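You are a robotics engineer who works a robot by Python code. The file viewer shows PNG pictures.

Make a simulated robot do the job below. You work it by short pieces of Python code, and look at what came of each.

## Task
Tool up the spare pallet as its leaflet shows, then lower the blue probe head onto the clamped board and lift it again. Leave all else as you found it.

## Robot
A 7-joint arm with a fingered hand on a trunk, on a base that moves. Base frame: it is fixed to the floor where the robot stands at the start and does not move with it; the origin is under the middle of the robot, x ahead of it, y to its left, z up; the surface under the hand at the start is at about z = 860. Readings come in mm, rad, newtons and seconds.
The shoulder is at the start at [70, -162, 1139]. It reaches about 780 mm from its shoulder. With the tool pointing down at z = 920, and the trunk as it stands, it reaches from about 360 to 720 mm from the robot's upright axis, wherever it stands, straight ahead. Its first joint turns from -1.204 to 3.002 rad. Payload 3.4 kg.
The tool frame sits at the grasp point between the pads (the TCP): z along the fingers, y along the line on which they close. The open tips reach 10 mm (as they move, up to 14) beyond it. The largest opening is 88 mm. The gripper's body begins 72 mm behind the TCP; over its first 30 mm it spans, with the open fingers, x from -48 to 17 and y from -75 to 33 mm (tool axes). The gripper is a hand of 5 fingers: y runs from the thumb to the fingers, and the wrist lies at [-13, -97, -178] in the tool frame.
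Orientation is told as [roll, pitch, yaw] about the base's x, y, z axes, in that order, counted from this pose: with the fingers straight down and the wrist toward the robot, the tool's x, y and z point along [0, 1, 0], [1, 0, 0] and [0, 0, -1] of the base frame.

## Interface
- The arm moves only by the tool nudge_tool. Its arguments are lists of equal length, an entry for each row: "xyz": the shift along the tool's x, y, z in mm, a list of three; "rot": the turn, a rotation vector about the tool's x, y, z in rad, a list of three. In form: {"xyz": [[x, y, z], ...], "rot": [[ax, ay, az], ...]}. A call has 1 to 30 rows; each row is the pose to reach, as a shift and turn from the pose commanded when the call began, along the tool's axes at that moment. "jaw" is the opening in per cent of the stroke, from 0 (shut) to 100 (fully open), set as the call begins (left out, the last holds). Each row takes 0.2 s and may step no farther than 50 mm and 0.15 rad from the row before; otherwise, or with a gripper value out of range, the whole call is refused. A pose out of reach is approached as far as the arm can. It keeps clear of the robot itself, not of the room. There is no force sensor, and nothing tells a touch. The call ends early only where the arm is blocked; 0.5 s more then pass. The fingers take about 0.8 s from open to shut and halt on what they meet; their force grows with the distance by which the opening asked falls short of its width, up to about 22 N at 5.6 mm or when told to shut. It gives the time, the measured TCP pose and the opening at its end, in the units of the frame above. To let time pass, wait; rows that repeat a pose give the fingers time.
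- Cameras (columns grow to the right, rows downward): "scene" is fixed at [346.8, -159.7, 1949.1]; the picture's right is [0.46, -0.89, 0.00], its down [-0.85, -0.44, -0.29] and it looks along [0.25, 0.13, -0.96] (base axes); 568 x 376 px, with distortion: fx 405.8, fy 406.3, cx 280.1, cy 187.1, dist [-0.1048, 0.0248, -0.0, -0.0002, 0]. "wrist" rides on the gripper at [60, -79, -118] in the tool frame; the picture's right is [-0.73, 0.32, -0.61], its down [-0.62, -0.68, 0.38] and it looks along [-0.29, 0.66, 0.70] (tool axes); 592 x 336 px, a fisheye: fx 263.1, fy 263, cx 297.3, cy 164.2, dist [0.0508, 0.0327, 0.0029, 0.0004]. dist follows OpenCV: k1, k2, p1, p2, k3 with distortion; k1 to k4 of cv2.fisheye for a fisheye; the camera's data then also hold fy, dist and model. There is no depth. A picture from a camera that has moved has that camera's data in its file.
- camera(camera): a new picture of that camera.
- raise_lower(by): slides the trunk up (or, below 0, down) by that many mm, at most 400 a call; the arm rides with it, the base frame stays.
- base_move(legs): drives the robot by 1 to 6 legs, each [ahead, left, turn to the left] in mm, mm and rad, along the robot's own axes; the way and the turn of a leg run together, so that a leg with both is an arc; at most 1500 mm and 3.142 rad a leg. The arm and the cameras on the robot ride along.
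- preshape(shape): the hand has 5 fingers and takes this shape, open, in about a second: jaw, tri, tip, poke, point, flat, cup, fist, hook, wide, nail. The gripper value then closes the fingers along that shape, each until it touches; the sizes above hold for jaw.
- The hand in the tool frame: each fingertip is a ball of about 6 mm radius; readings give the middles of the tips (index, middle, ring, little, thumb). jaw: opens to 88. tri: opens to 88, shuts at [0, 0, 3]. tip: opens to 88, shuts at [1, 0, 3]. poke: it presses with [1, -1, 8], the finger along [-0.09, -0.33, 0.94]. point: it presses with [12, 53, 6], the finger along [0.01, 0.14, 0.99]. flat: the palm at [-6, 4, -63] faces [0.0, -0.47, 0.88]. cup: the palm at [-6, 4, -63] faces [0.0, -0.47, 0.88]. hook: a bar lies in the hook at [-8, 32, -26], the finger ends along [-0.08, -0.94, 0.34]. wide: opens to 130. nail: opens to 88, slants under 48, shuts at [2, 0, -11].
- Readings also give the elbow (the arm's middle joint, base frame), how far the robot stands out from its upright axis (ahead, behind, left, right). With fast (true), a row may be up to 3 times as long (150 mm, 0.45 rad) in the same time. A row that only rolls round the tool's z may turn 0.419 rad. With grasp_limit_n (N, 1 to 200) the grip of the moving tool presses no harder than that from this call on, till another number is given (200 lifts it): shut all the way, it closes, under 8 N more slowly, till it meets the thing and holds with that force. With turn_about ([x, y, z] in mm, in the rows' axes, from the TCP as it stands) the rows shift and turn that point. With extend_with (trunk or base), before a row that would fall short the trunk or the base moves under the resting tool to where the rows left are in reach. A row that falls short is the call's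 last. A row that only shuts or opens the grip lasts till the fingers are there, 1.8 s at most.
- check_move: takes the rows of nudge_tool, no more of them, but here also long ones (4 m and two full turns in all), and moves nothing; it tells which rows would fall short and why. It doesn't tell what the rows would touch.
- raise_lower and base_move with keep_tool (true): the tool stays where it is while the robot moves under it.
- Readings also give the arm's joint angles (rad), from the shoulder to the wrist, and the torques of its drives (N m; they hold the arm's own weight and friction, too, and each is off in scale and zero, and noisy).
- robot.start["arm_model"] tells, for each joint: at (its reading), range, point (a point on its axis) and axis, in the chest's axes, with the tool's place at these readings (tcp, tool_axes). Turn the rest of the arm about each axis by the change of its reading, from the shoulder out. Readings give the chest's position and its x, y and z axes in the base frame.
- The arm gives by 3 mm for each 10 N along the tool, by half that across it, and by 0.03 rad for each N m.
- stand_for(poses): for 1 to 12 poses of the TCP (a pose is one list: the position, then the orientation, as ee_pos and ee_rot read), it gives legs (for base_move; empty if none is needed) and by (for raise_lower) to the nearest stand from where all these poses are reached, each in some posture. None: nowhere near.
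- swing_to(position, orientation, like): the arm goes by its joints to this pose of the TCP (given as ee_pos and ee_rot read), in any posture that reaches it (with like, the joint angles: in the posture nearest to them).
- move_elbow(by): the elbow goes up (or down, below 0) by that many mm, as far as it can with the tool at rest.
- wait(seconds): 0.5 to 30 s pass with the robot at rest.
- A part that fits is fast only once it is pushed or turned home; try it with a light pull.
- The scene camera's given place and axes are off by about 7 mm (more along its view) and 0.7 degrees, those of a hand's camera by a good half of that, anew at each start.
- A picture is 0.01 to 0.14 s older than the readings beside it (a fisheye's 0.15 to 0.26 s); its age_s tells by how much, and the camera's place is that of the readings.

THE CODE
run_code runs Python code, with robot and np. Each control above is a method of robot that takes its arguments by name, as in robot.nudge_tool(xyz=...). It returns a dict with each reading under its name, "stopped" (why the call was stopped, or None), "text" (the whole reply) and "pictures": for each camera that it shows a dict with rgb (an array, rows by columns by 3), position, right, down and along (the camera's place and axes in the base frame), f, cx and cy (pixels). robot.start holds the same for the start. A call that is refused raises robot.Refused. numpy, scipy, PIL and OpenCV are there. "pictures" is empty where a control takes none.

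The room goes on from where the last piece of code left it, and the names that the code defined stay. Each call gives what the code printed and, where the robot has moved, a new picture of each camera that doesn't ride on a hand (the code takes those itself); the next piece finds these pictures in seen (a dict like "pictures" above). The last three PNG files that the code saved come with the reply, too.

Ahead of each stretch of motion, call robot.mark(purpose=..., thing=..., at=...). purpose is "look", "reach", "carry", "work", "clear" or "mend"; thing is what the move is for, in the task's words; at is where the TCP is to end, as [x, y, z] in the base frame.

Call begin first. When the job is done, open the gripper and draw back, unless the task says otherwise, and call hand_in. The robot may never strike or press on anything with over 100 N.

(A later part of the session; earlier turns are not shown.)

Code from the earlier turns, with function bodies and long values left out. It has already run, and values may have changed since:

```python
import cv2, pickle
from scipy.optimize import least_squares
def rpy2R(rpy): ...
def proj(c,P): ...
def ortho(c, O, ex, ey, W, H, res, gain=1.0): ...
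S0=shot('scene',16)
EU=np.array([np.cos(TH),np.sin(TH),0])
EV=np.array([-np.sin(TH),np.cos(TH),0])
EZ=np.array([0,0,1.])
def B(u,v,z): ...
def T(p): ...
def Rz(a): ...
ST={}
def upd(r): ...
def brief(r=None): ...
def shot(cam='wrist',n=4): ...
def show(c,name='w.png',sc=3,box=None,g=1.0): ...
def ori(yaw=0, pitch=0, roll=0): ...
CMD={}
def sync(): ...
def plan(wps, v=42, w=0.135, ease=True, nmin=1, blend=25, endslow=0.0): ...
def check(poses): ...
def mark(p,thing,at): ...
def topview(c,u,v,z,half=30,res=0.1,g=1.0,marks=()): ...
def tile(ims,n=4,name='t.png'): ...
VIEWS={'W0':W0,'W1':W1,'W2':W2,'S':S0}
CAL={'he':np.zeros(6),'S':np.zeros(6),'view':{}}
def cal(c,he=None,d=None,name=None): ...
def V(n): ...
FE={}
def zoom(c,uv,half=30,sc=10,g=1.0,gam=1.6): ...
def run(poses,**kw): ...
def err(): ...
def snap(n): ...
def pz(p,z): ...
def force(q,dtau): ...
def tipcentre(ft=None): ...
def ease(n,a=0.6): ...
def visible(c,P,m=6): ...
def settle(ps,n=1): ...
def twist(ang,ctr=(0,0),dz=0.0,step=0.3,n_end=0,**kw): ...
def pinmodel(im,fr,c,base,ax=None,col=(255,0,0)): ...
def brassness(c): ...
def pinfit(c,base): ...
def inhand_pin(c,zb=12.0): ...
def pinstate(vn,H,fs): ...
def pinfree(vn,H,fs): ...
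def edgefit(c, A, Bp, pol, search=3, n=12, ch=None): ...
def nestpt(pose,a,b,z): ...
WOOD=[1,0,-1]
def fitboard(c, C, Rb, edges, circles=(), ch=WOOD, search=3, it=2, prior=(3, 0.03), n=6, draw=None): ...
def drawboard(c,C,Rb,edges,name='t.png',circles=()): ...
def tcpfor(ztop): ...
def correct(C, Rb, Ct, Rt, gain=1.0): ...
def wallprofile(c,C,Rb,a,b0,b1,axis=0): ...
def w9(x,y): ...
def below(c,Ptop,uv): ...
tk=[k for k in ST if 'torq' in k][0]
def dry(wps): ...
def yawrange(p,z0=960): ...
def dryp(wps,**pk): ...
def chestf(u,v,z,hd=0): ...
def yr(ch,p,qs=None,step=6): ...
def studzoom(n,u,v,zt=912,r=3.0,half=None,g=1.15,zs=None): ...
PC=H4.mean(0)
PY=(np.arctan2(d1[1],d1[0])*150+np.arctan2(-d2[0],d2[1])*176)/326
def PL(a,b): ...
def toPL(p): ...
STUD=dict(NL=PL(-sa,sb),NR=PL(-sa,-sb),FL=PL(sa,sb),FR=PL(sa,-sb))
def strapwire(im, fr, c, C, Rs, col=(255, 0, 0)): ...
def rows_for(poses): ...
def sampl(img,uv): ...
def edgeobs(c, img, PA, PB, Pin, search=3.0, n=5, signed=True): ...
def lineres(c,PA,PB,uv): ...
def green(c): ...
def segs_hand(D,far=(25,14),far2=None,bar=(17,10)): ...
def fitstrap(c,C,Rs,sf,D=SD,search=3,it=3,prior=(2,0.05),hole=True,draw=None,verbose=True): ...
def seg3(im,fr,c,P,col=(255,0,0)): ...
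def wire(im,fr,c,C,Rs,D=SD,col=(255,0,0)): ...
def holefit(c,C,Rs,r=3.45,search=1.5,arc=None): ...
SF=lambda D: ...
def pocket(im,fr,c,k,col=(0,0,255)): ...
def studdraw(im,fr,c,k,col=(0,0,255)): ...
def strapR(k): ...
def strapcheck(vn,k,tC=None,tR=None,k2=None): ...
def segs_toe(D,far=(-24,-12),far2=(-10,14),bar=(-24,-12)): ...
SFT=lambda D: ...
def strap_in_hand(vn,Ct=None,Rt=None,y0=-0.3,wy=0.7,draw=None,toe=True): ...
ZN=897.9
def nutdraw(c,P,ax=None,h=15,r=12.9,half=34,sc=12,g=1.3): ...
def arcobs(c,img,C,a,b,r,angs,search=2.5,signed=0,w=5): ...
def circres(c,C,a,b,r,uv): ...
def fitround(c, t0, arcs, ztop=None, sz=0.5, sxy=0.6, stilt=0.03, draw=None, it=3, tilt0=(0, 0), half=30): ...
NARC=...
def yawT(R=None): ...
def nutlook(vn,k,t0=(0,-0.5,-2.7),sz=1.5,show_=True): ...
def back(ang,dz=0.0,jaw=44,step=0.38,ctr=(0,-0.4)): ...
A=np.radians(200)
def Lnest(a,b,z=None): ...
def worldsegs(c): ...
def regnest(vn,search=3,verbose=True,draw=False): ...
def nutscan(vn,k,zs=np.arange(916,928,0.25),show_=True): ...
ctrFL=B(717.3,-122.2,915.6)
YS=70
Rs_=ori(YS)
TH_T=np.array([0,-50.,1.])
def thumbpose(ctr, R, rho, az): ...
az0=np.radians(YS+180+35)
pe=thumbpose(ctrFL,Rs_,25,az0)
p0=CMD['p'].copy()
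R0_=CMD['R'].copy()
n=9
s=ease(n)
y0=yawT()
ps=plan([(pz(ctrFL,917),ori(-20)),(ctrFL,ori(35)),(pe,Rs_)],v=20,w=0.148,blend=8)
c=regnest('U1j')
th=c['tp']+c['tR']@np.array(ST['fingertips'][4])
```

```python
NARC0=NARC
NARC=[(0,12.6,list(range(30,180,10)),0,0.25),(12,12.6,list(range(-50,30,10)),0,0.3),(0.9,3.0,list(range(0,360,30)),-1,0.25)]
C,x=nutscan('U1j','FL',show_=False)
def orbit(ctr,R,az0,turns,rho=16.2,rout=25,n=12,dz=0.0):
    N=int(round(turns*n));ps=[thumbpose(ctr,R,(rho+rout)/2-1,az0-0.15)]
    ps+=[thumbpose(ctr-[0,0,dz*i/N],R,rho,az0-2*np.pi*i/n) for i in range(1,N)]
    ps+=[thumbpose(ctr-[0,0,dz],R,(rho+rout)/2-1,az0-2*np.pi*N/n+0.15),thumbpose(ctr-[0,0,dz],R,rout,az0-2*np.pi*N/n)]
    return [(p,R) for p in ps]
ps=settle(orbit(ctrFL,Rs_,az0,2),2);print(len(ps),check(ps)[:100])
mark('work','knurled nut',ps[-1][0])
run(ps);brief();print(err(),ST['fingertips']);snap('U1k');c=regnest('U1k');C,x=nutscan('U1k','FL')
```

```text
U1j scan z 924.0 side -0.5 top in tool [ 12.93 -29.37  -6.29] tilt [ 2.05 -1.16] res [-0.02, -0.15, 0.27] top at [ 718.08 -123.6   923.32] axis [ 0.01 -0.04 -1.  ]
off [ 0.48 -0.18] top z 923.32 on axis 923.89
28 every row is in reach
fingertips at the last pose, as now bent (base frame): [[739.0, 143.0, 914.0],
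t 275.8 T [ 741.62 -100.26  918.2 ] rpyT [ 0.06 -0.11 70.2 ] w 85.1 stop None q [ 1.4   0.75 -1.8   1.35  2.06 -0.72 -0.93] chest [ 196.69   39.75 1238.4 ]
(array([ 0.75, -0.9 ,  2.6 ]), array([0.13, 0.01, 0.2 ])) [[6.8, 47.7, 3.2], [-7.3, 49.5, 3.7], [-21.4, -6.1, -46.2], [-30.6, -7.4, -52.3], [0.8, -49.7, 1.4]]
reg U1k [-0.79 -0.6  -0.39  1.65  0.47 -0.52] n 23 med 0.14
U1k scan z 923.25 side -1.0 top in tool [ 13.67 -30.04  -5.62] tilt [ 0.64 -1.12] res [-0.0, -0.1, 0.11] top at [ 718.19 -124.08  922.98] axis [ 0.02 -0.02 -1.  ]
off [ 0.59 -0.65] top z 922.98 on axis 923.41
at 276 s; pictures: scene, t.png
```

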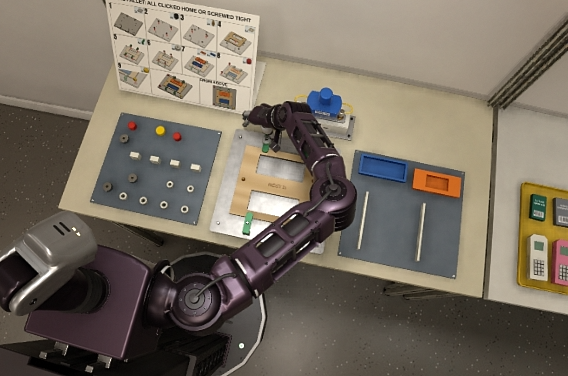

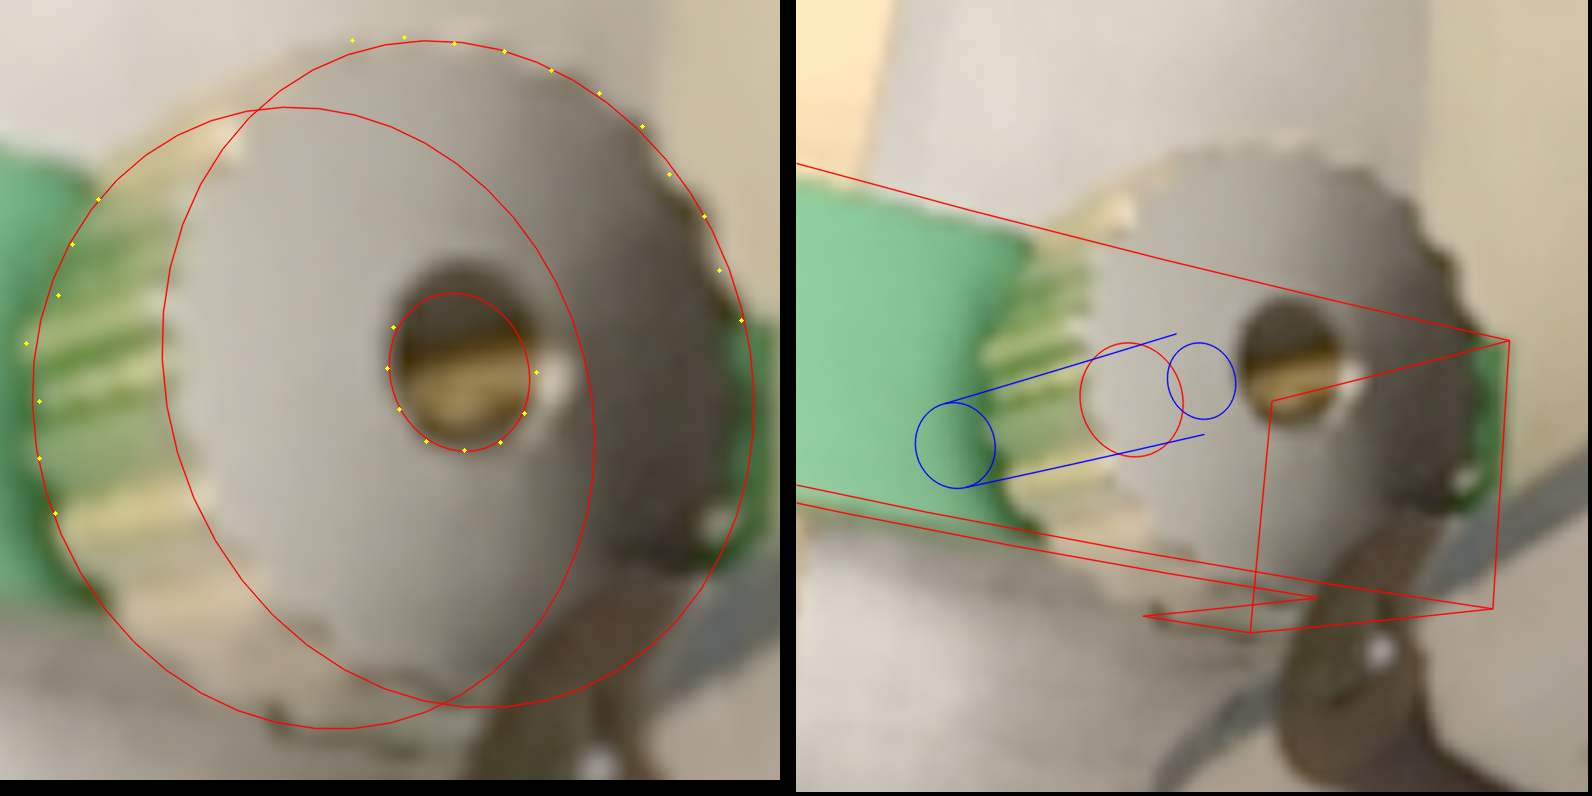

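```python
o=[]
for vn,(u,v,z) in(('U1j',(718.08,-123.6,923.32)),('U1k',(718.19,-124.08,922.98))):
    c=V(vn);o.append(topview(c,u,v,z,18,0.045,1.3,[(u,v,12.6)]))
for vn in('U1j','U1k'):
    c=V(vn);z,fr=zoom(c,proj(c,B(*STUD['FL'],914))[0],50,8,1.3,1.8);o.append(z)
tile(o,2)
print(ST['text'][:1200])
```

```text
t: 275.8
ee_pos: [742.3, 95.1, 918.2]
ee_rot: [0.001, -0.002, 1.487]
width: 85.1
shape: tri
fingertips: [[6.8, 47.7, 3.2], [-7.3, 49.5, 3.7], [-21.4, -6.1, -46.2], [-30.6, -7.4, -52.3], [0.8, -49.7, 1.4]]
joint angles: [1.398, 0.754, -1.805, 1.349, 2.063, -0.723, -0.93]
joint torques: [12.89, 1.01, 4.32, -0.28, 0.28, 0.33, -0.03]
elbow: [569.1, -170.1, 1192.2]
joints allow a turn about the tool's z of: [0.175, -0.873]
trunk travel left (down, up): [-725.0, 215.0]
robot x, y, heading: [181.2, 91.1, 0.261]
stands out: [602.0, 261.0, 261.0, 424.0]
chest position: [179.7, 89.3, 1238.4]
chest axes: [[0.9664, 0.2569, -0.0011], [-0.2569, 0.9664, 0.0017], [0.0015, -0.0014, 1.0]]
at 276 s; pictures: t.png
```

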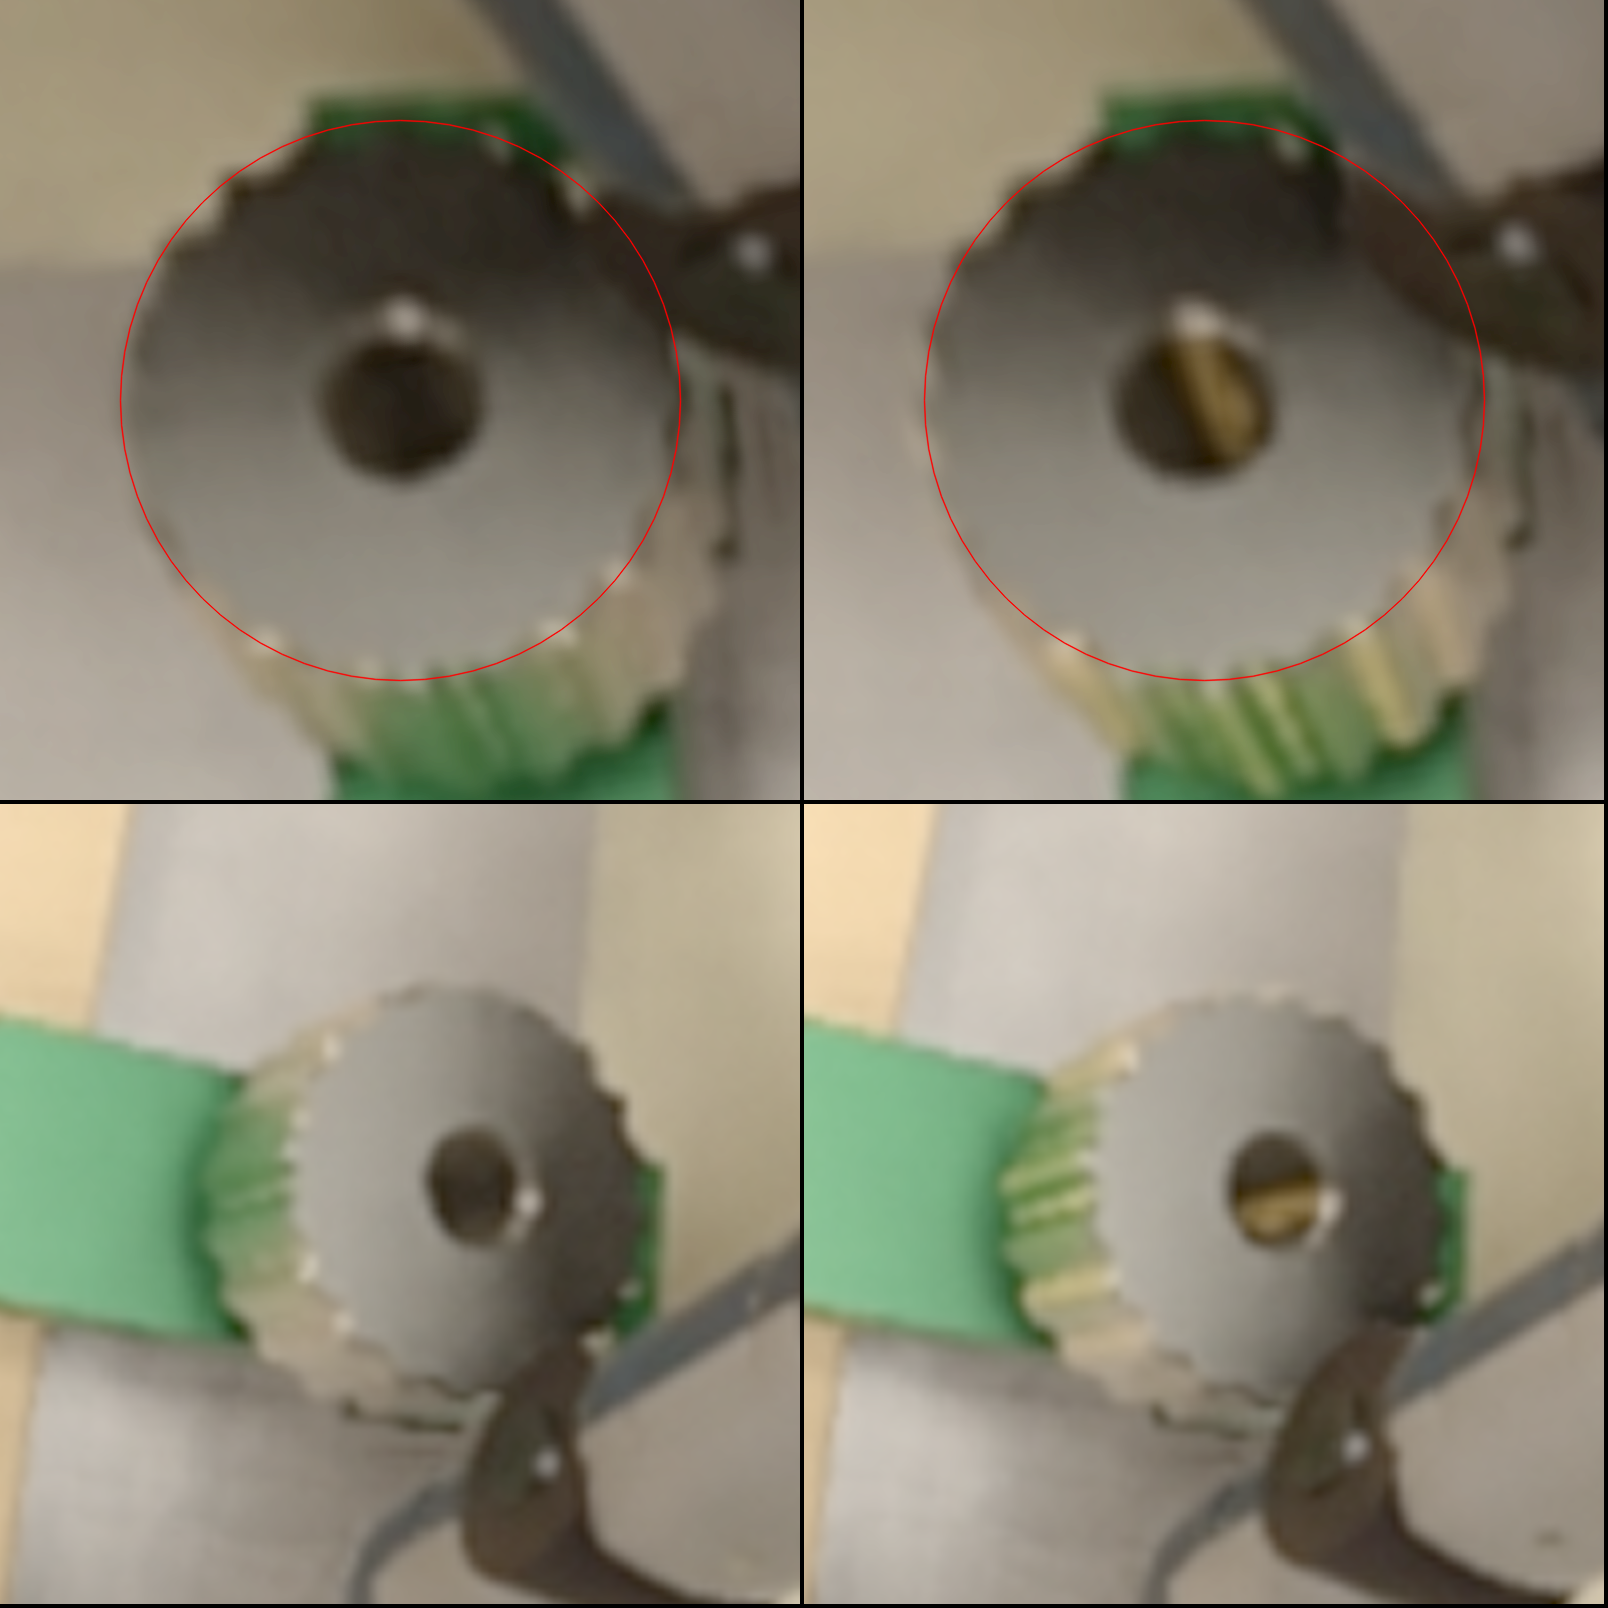

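```python
ctrFL=B(717.2,-122.2,915.0)
ps=orbit(ctrFL,Rs_,az0,2,rho=13.8)[:-2]+[(thumbpose(ctrFL,Rs_,13.8,az0),Rs_)]
mark('work','knurled nut',ps[-1][0])
t0=np.array(ST[tk])
run(settle(ps,2));brief();print(err(),ST['fingertips'],T(force(ST['joint angles'],np.array(ST[tk])-t0)));snap('U1l');c=regnest('U1l');C,x=nutscan('U1l','FL')
th=c['tp']+c['tR']@np.array(ST['fingertips'][4]);print('thumb',T(th),np.linalg.norm(T(th)[:2]-STUD['FL']))
```

```text
t 281.7 T [738.05 -91.95 917.5 ] rpyT [-0.11  0.11 70.2 ] w 86.8 stop None q [ 1.41  0.74 -1.82  1.38  2.04 -0.7  -0.89] chest [ 196.24   38.83 1238.1 ]
(array([ 0.18, -3.41,  2.5 ]), array([-0.15, -0.07,  0.2 ])) [[6.8, 47.7, 3.2], [-7.3, 49.5, 3.7], [-21.4, -6.1, -46.2], [-30.6, -7.4, -52.3], [-0.1, -55.8, -0.9]] [ 0.4  -4.17  0.51]
reg U1l [-0.21  0.28 -1.12  1.13  0.34 -0.12] n 20 med 0.11
U1l scan z 922.5 side -1.0 top in tool [  7.05 -37.13  -5.04] tilt [ 1.41 -0.44] res [-0.09, -0.04, 0.11] top at [ 718.56 -124.05  921.71] axis [-0.   -0.03 -1.  ]
off [ 0.96 -0.63] top z 921.71 on axis 922.94
thumb [ 718.96 -144.04  917.58] 20.65950444644001
at 282 s; pictures: scene, t.png
```

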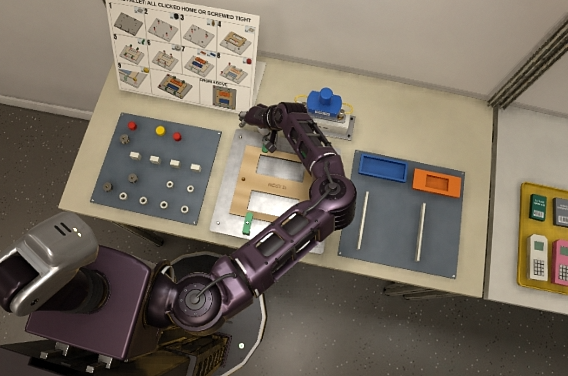

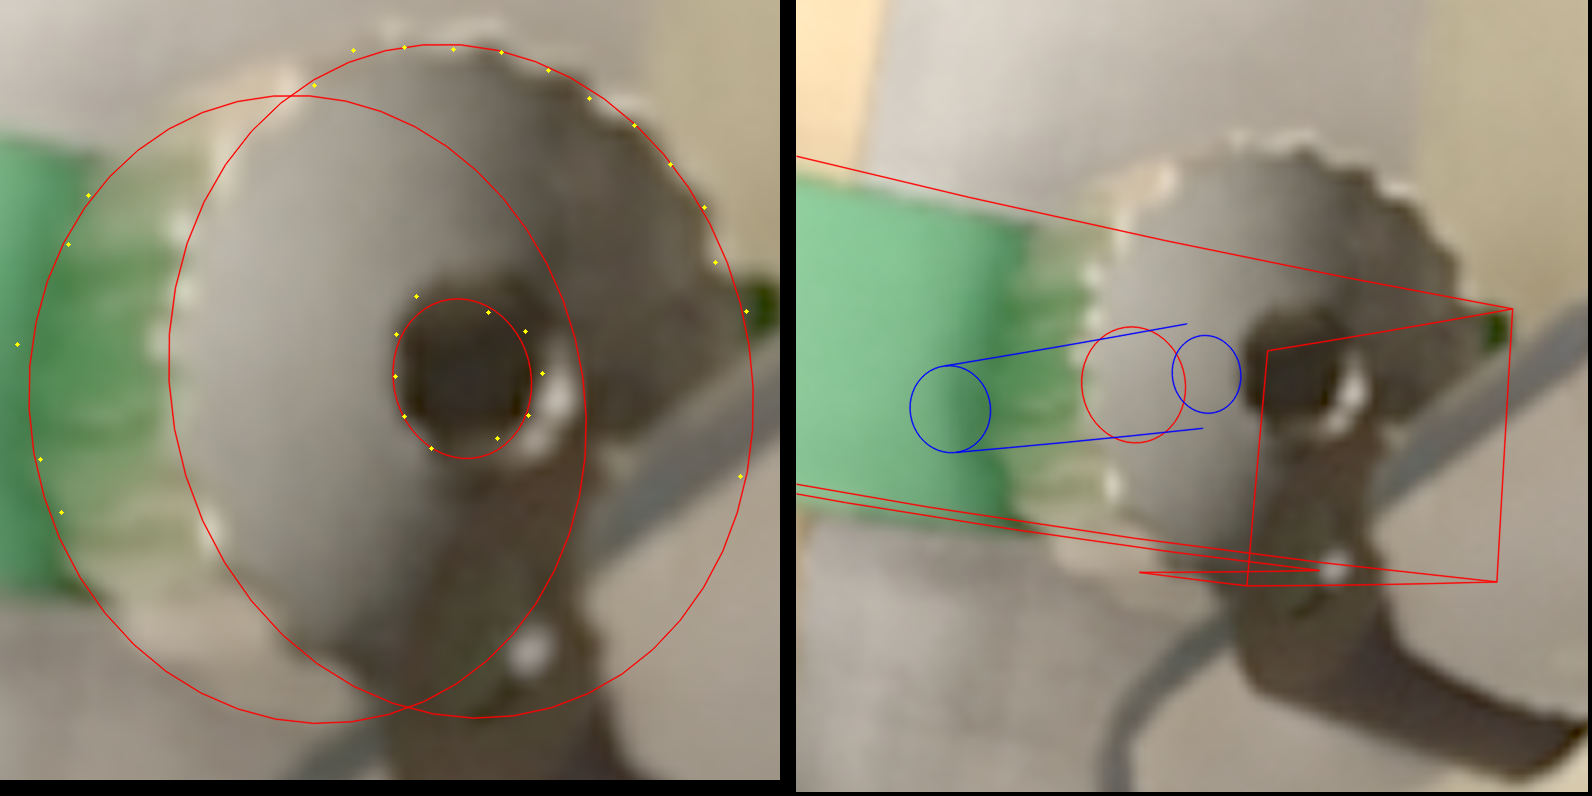

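```python
def tooltop(vn,t,half=17,res=0.06,g=1.4):
    c=V(vn);C=c['tp']+c['tR']@np.array(t);a,b=c['tR'][:,0],c['tR'][:,1]
    im=ortho(c,C+half*a+half*b,-a,-b,2*half,2*half,res)
    im=np.ascontiguousarray(np.clip(255*(im/255.)**(1/1.8)*g,0,255).astype(np.uint8))
    for an in range(0,360,15):
        d=np.array([-np.cos(np.radians(an)),-np.sin(np.radians(an))]);p=lambda r:tuple(((half+r*d)/res).astype(int))
        cv2.line(im,p(14),p(16),(255,0,0),1)
    cv2.putText(im,vn,(5,20),0,0.7,(255,255,0),2);return im
TT={'U1i':[-0.52,-0.7,-3.34],'U1b':[-0.66,-1.63,-5.07],'U1d':[-0.83,-0.83,-6.53],'U1a':[0.07,0.33,-4.27],'U1c':[-0.72,0.23,-5.13],'U1e':[-0.92,-0.7,-7.7]}
tile([tooltop(k,t) for k,t in TT.items()],3)
```

```text
at 282 s; pictures: t.png
```

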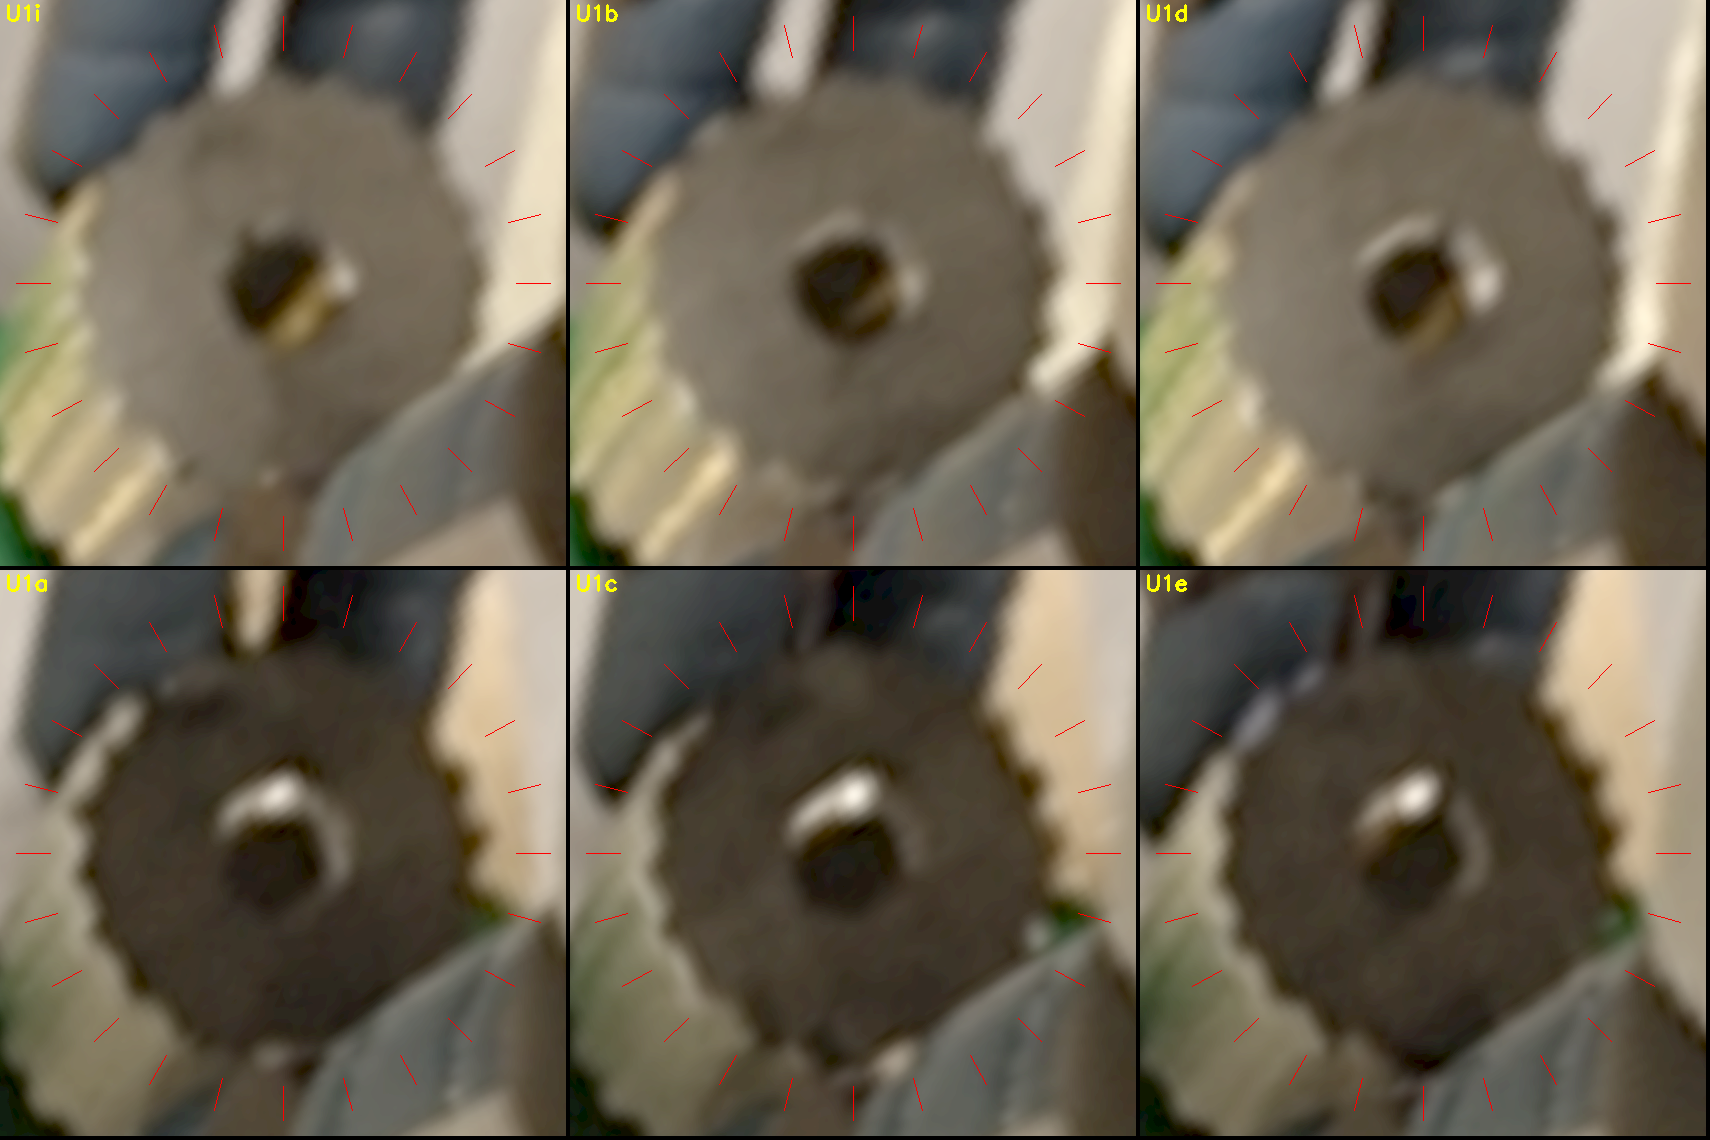

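```python
def fwd(ang,dz=-0.55,step=0.32,ctr=(0,-0.4),N=8,n_end=0,lead=2):
    n=int(np.ceil(abs(ang)/step+0.9));s=np.r_[np.zeros(lead),ease(n),np.ones(n_end)]
    cpt=np.array([ctr[0],ctr[1],0.]);p0,Rc=CMD['p'].copy(),CMD['R'].copy()
    r=upd(robot.nudge_tool(xyz=[[0,0,float(-dz*x)] for x in s],rot=[[0,0,float(ang*x)] for x in s],turn_about=cpt.tolist(),jaw=0,grasp_limit_n=N))
    Rn=Rc@Rz(ang);CMD['R']=Rn;CMD['p']=p0+Rc@cpt+Rc@np.array([0,0,-dz])-Rn@cpt
    if r['stopped'] or 'out of reach' in r['text']: print('STOPPED/SHORT',r['text']);sync();raise RuntimeError('stopped')
def drag():
    f=np.array(ST['fingertips']);return round(float((f[0,0]+f[1,0])/2-f[4,0]),1)
def st(): print('t',ST['t'],'yaw',round(yawT(rpy2R(ST['ee_rot'])),1),'z',ST['ee_pos'][2],'err',err()[0],'w',ST['width'],'drag',drag(),'tq',ST[tk][4:])
pc=B(716.9,-121.6,917.3)
ps=plan([(pz(CMD['p']+B(-6,-10,0),917),ori(78)),(pc,ori(110))],v=14,w=0.148,blend=6)
print(check(ps+[(pc,ori(y)) for y in range(95,-97,-12)]+[(pc,ori(-96))])[:200])
mark('work','knurled nut',pc)
run(ps[:3]);run(ps[3:],jaw=42);st()
A=np.radians(206)
for i in range(3):
    if i: back(A,jaw=40,step=0.36);st()
    fwd(A,lead=3 if i==0 else 2,n_end=2 if i==2 else 0);st()
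snap('U1m');regnest('U1m');NARC=NARC0;C,x=nutscan('U1m','FL')
```

```text
every row is in reach
fingertips at the last pose, as now bent (base frame): [[739.0, 21.0, 916.0], [724.0, 17.0, 915.0], [703.0, 70.0, 965.0], [694.0, 70.0, 971.0], [716.0, 123.0, 920.0]]
t 284.3 yaw 109.8 z 918.6 err [ 1.29 -0.03  1.3 ] w 35.1 drag -0.7 tq [0.47, 0.04, 0.08]
t 288.7 yaw -96.3 z 918.4 err [ 0.13 -2.07  1.65] w 18.3 drag -0.7 tq [0.06, -0.28, -0.11]
t 292.9 yaw 110.2 z 919.3 err [ 0.01 -1.34  2.55] w 35.3 drag -0.6 tq [0.35, -0.05, 0.04]
t 297.6 yaw -95.7 z 918.3 err [ 1.21 -3.09  2.1 ] w 17.7 drag -0.6 tq [0.13, 0.0, -0.1]
t 301.8 yaw 110.1 z 918.9 err [0.39 1.25 2.7 ] w 35.8 drag 0.5 tq [0.35, -0.08, 0.06]
t 306.8 yaw -96.0 z 917.8 err [ 0.27 -2.73  2.15] w 17.6 drag 2.4 tq [0.14, -0.18, -0.01]
reg U1m [-0.52 -0.27 -0.29 -0.38 -0.56 -0.14] n 11 med 0.19
U1m scan z 922.75 side 0.0 top in tool [-0.39  0.2  -2.73] tilt [-0.01  3.15] res [-0.07, -0.13, 0.01] top at [ 716.21 -124.87  920.4 ] axis [ 0.06 -0.   -1.  ]
off [-1.4  -1.45] top z 920.4 on axis 922.73
at 307 s; pictures: scene, t.png
```

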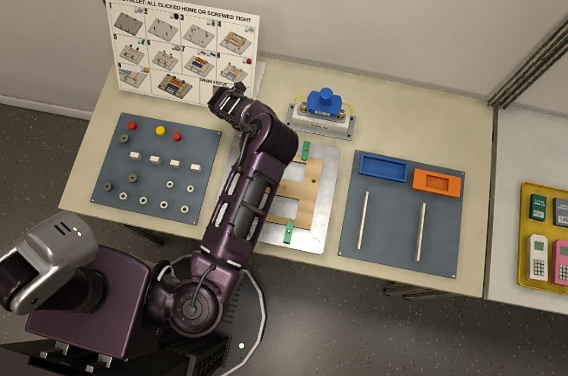

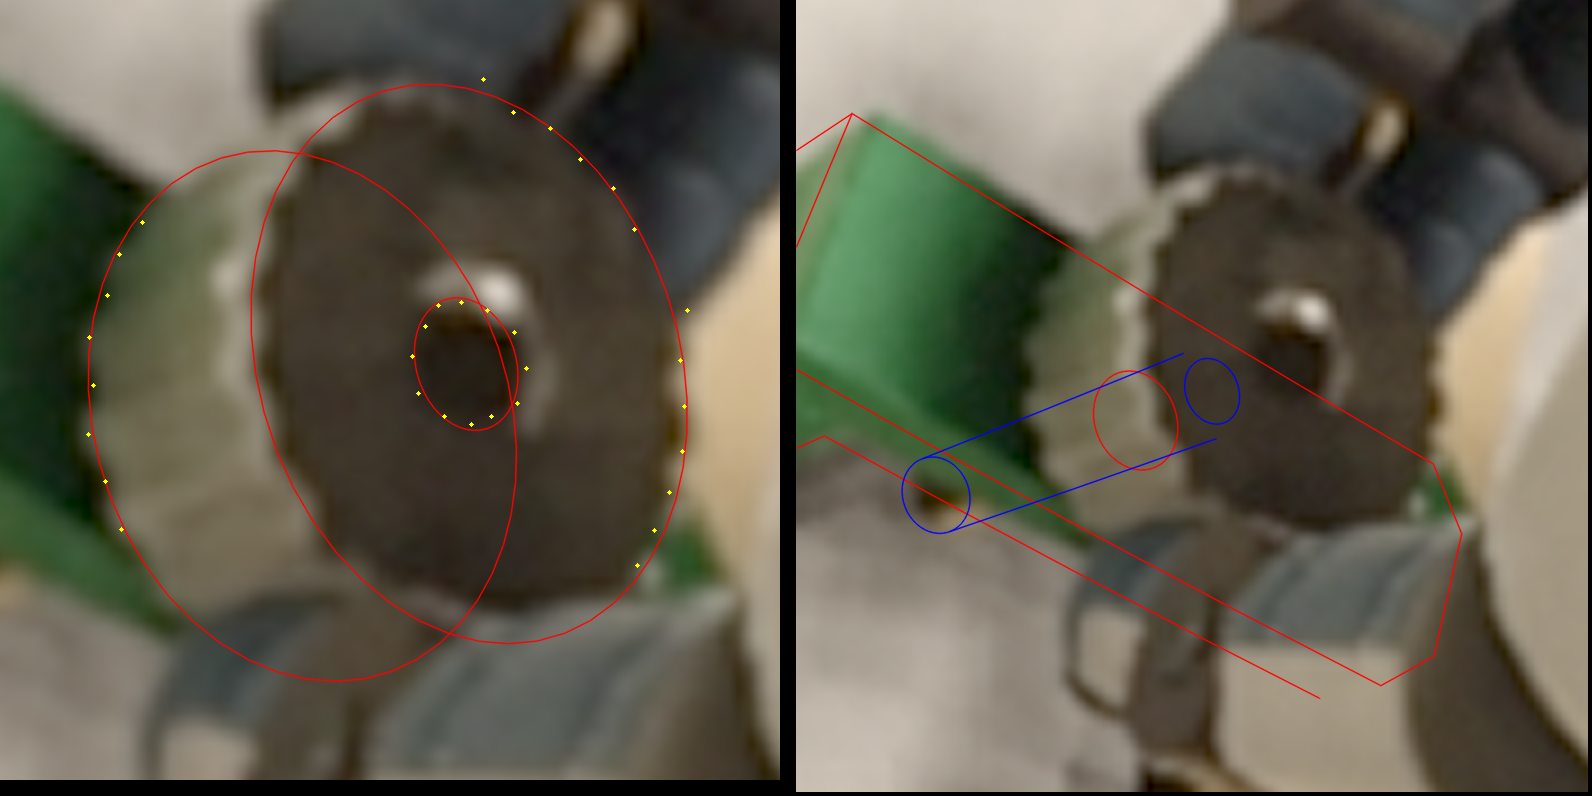

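```python
mark('work','knurled nut',CMD['p']-[0,0,2])
for i in range(3):
    back(A,jaw=40,step=0.36)
    fwd(A,lead=2,n_end=2);st();snap('U1n%d'%i);regnest('U1n%d'%i,verbose=False);C,x=nutscan('U1n%d'%i,'FL')
    if drag()>3.5 or abs(ST[tk][6])>0.2: break
```

```text
t 316.1 yaw -95.9 z 916.7 err [ 3.99 -3.52  1.6 ] w 16.3 drag -1.2 tq [1.97, -0.81, -0.25]
U1n0 scan z 924.25 side -1.0 top in tool [-6.28  0.3  -6.9 ] tilt [4.2  2.82] res [-0.1, -0.12, 0.16] top at [ 714.88 -122.92  924.05] axis [ 0.07  0.07 -1.  ]
off [-2.72  0.51] top z 924.05 on axis 925.82
at 316 s; pictures: scene, t.png
```

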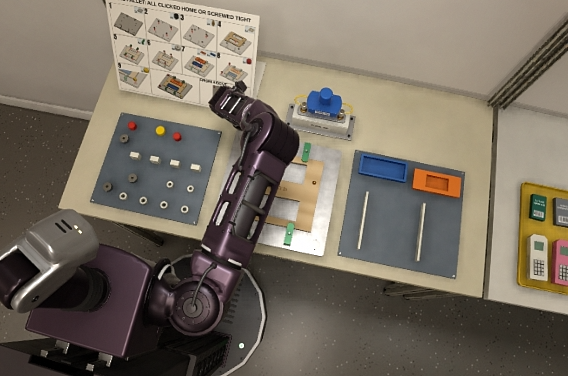

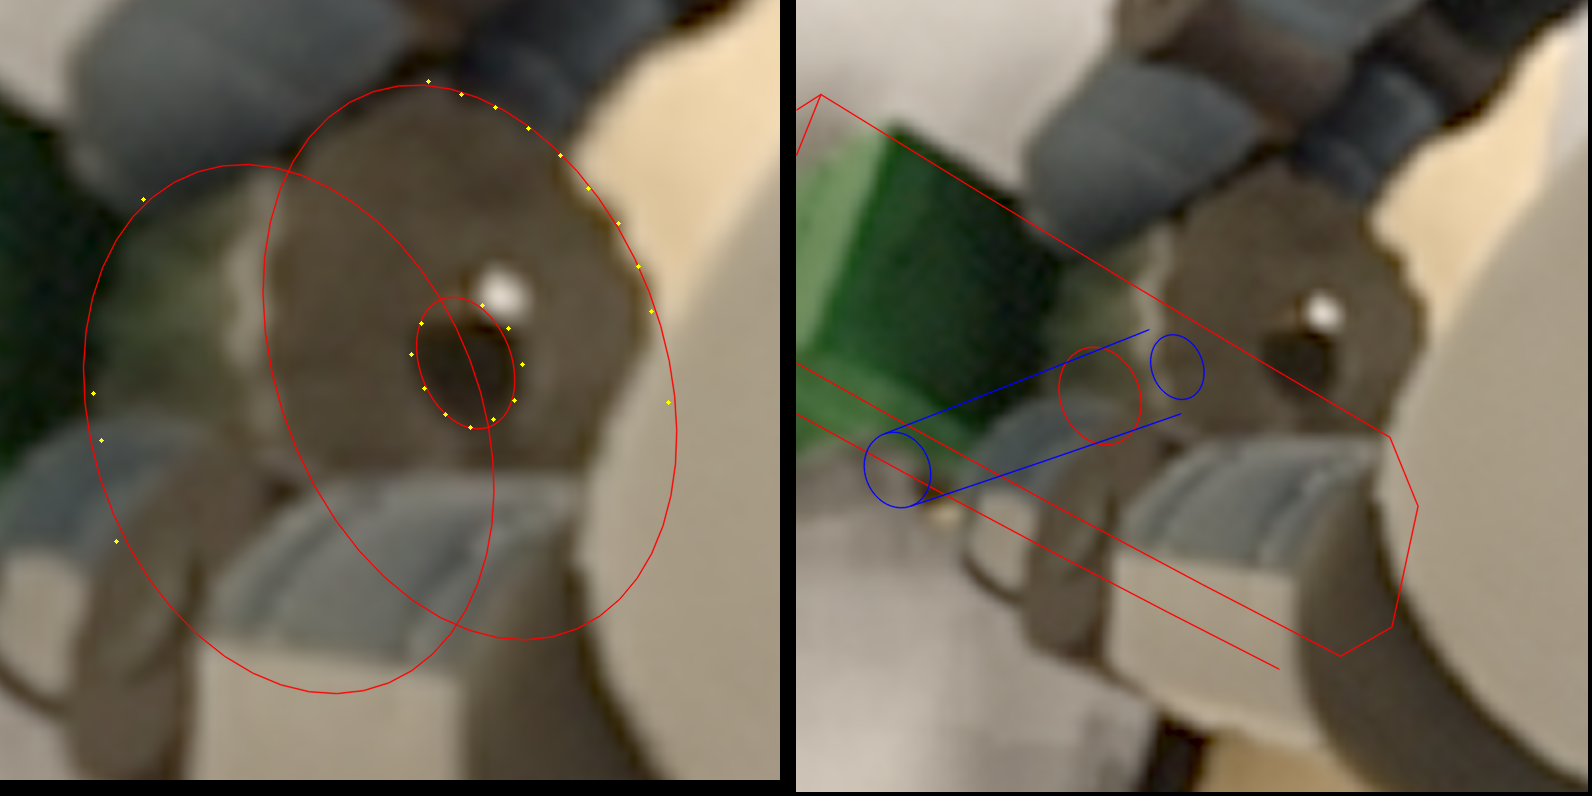

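```python
print(ST['fingertips'],ST[tk]);CAL['view'].pop('U1n0',None);c=V('U1n0');show(c,'w.png',3)
s2=shot('scene',3)
a=cv2.resize(s['rgb'][110:270,200:360],None,fx=5,fy=5,interpolation=cv2.INTER_CUBIC) if isinstance(s,dict) else None
b=cv2.resize(s2['rgb'][110:270,200:360],None,fx=5,fy=5,interpolation=cv2.INTER_CUBIC)
a=cv2.resize(S0['rgb'][110:270,200:360],None,fx=5,fy=5,interpolation=cv2.INTER_CUBIC)
tile([a,b],2)
```

```text
[[7.5, 7.4, 2.9], [-7.0, 17.9, 3.9], [-21.1, -3.6, -55.2], [-31.7, -5.6, -59.8], [1.5, -13.7, 2.1]] [11.08, -1.94, 2.79, 1.05, 1.97, -0.81, -0.25]
at 316 s; pictures: w.png, t.png
```

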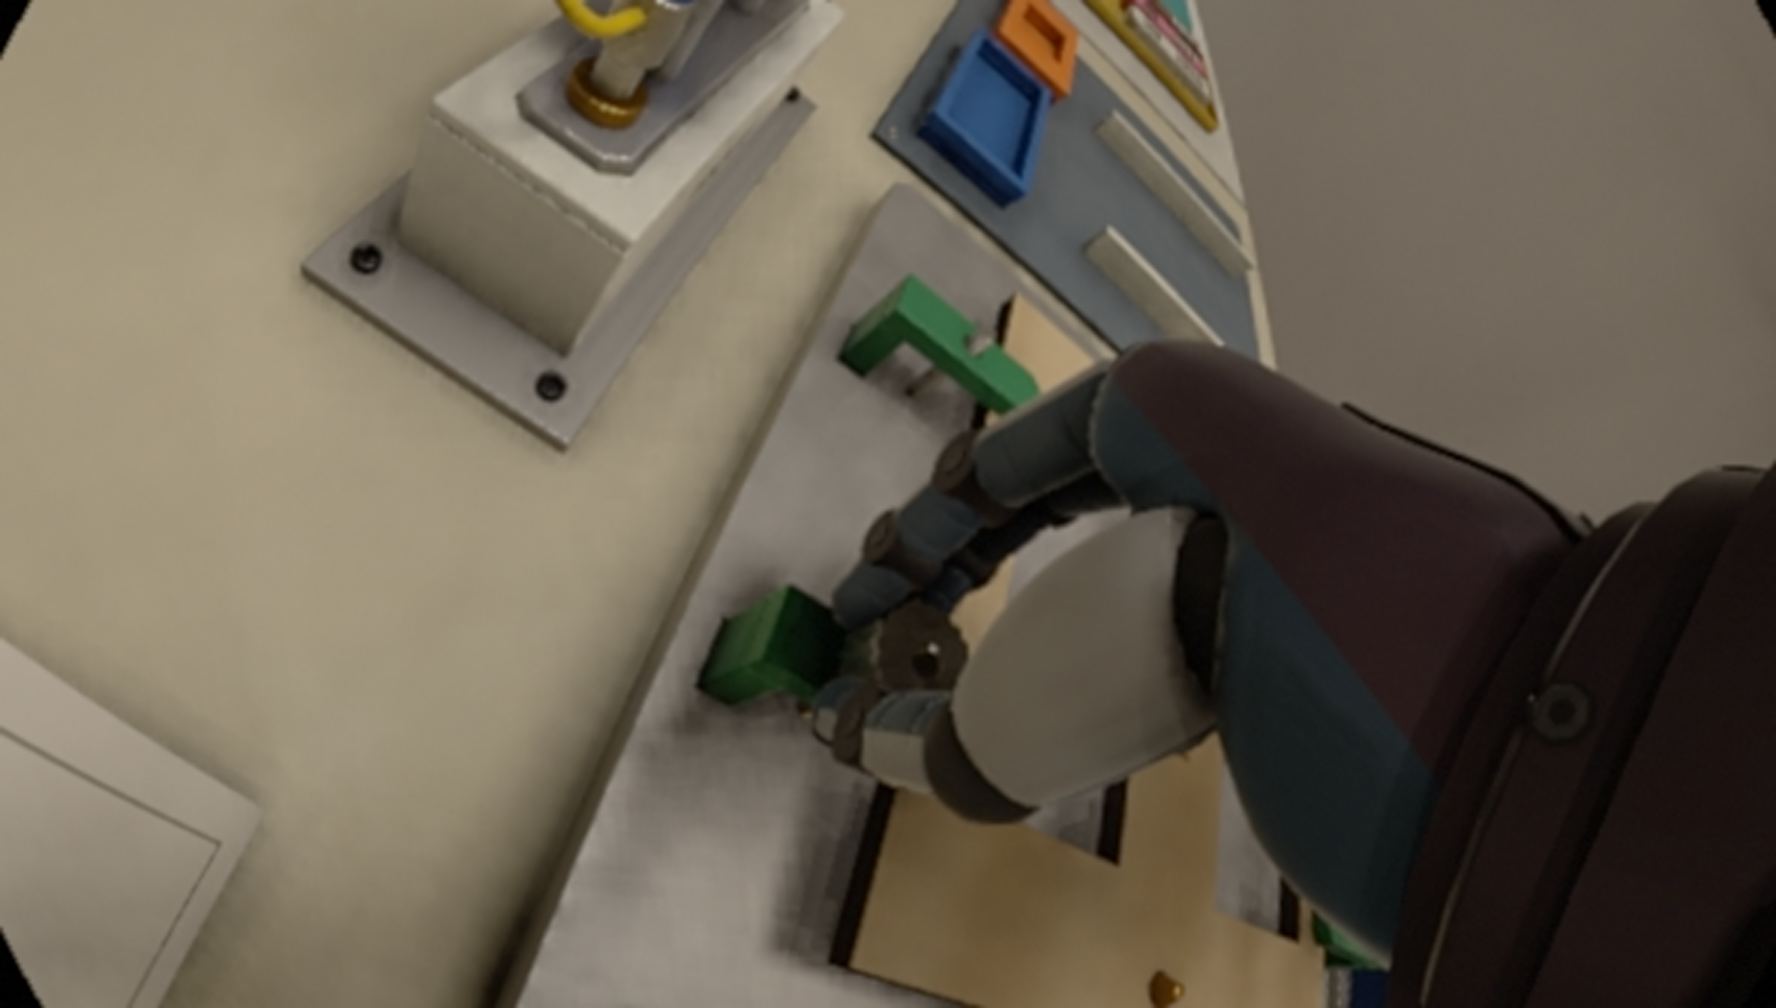

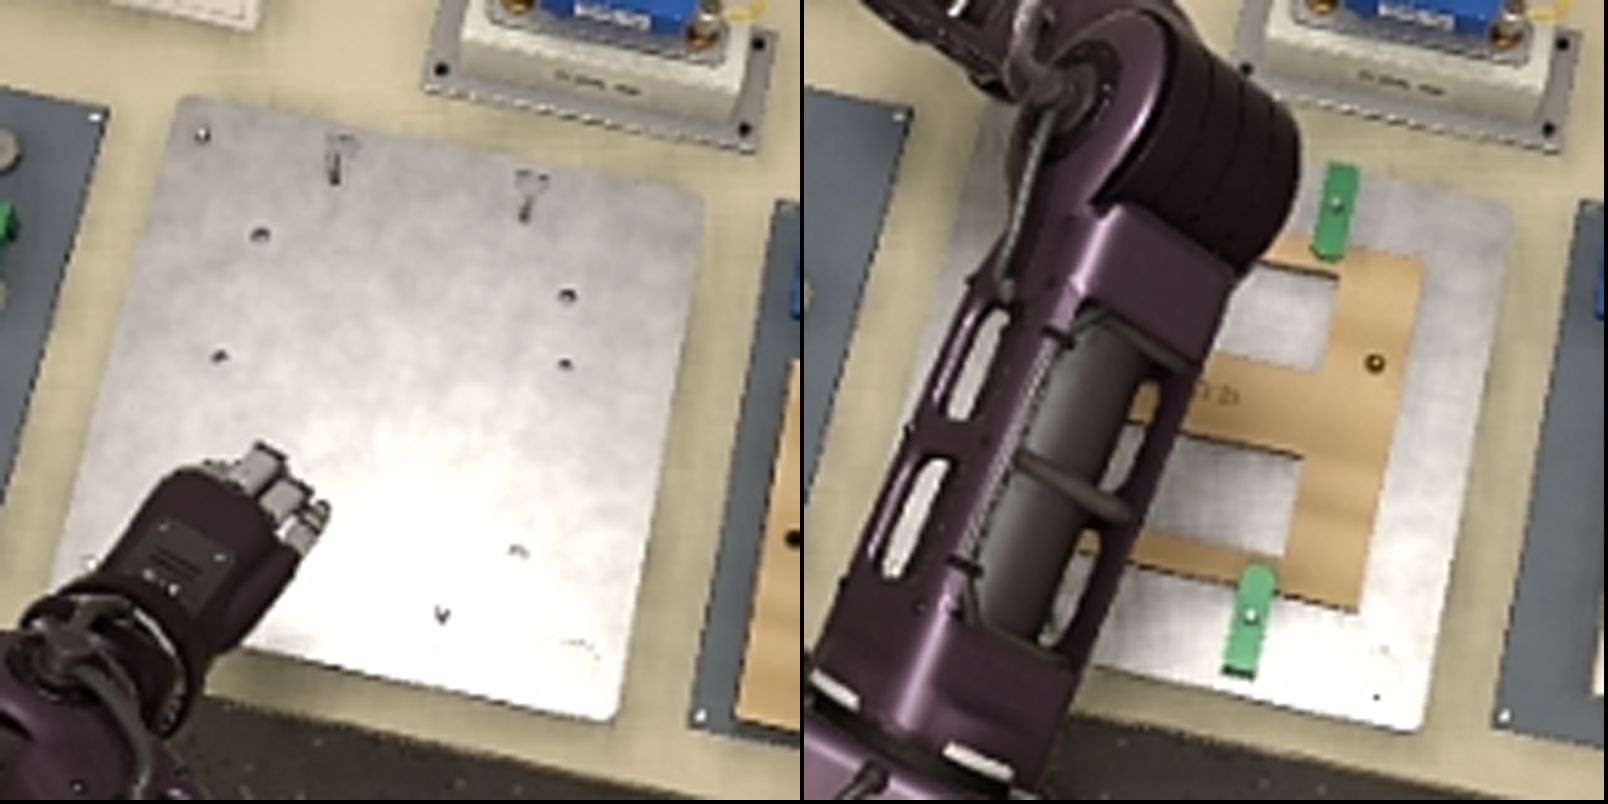

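```python
PC0,PY0=PC.copy(),PY
LOC={n:np.r_[toPL(T(FE[n]['P'])),FE[n]['P'][2]] for n in('hL','hR','pegN','yrec')}
def setpallet(pc,py):
    global PC,PY,STUD
    PC,PY=np.array(pc,float),py
    STUD=dict(NL=PL(-116.5,55),NR=PL(-116.5,-55),FL=PL(116.5,55),FR=PL(116.5,-55))
    for n,l in LOC.items(): FE[n]['P']=B(*PL(l[0],l[1]),l[2])
def fitpallet(vns,search=(8,3,1.5),verbose=True):
    # pallet pose from nest edges; views keep their read pose apart from a small shift
    for vn in vns: CAL['view'].pop(vn,None)
    lite={vn:{q:VIEWS[vn][q] for q in VIEWS[vn] if q not in('rgb','rgbf')} for vn in vns}
    imgs={vn:VIEWS[vn]['rgbf']@np.array(WOOD,np.float32) for vn in vns};D=np.zeros((len(vns),6))
    for sr in search:
        ob=[]
        for j,vn in enumerate(vns):
            c=cal(lite[vn],d=D[j])
            for A_,Bq,I,ch in worldsegs(c):
                if not(visible(c,A_,5) and visible(c,Bq,5)): continue
                o=edgeobs(c,imgs[vn],A_,Bq,I,sr,1)
                if o and o[0][1]>12: ob.append((j,toPL(T(A_)),toPL(T(Bq)),o[0][0]))
        pc,py=PC.copy(),PY
        def res(x):
            cs=[cal(lite[vn],d=x[3+6*j:9+6*j]) for j,vn in enumerate(vns)];M=Rz(py+x[2]/1000)[:2,:2];f=lambda l:B(*(pc+x[:2]+M@l),ZN)
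            return np.r_[[lineres(cs[j],f(a),f(b),uv)[0]/0.3 for j,a,b,uv in ob],x[3:]/np.tile([.6,.6,.6,1.2,1.2,1.2],len(vns)),x[:3]/[20,20,100]]
        r=least_squares(res,np.r_[0,0,0,D.ravel()],loss='soft_l1',f_scale=1.2);D=r.x[3:].reshape(-1,6);setpallet(pc+r.x[:2],py+r.x[2]/1000)
    for j,vn in enumerate(vns): CAL['view'][vn]=D[j]
    if verbose: print('pallet',PC,'moved',PC-PC0,'yaw',round(np.degrees(PY),2),'n',len(ob),'med',round(float(np.median(np.abs(r.fun[:len(ob)])))*0.3,2),'FL',STUD['FL'])
setpallet(PC0+[-4,-1],PY0);fitpallet(['U1n0'])
p0=CMD['p'].copy();R0_=CMD['R'].copy();pc=B(STUD['FL'][0]-0.5,STUD['FL'][1]+1.2,915.5)
mark('mend','knurled nut',pc)
ps=[(p0,R0_)]*2+plan([(pc,ori(-40)),(pc,ori(30)),(pc,ori(100))],v=20,w=0.149)
run(settle(ps,2),jaw=54,grasp_limit_n=20);st();snap('U1o');fitpallet(['U1o']);show(V('U1o'),'w.png',2);C,x=nutscan('U1o','FL')
```

```text
pallet [ 597.85 -182.54] moved [-4.18 -2.18] yaw 0.87 n 10 med 0.12 FL [ 713.51 -125.78]
t 322.9 yaw 100.0 z 916.2 err [ 0.08 -0.65  0.7 ] w 47.6 drag -0.4 tq [0.35, 0.11, 0.02]
pallet [ 597.36 -183.05] moved [-4.68 -2.69] yaw 0.52 n 38 med 0.27 FL [ 713.35 -127.  ]
U1o scan z 921.75 side 0.5 top in tool [-0.18 -0.93 -4.82] tilt [2.67 2.37] res [-0.1, -0.03, 0.19] top at [ 713.48 -126.12  921.08] axis [-0.03 -0.05 -1.  ]
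off [0.12 0.88] top z 921.08 on axis 922.03
at 323 s; pictures: scene, w.png, t.png
```

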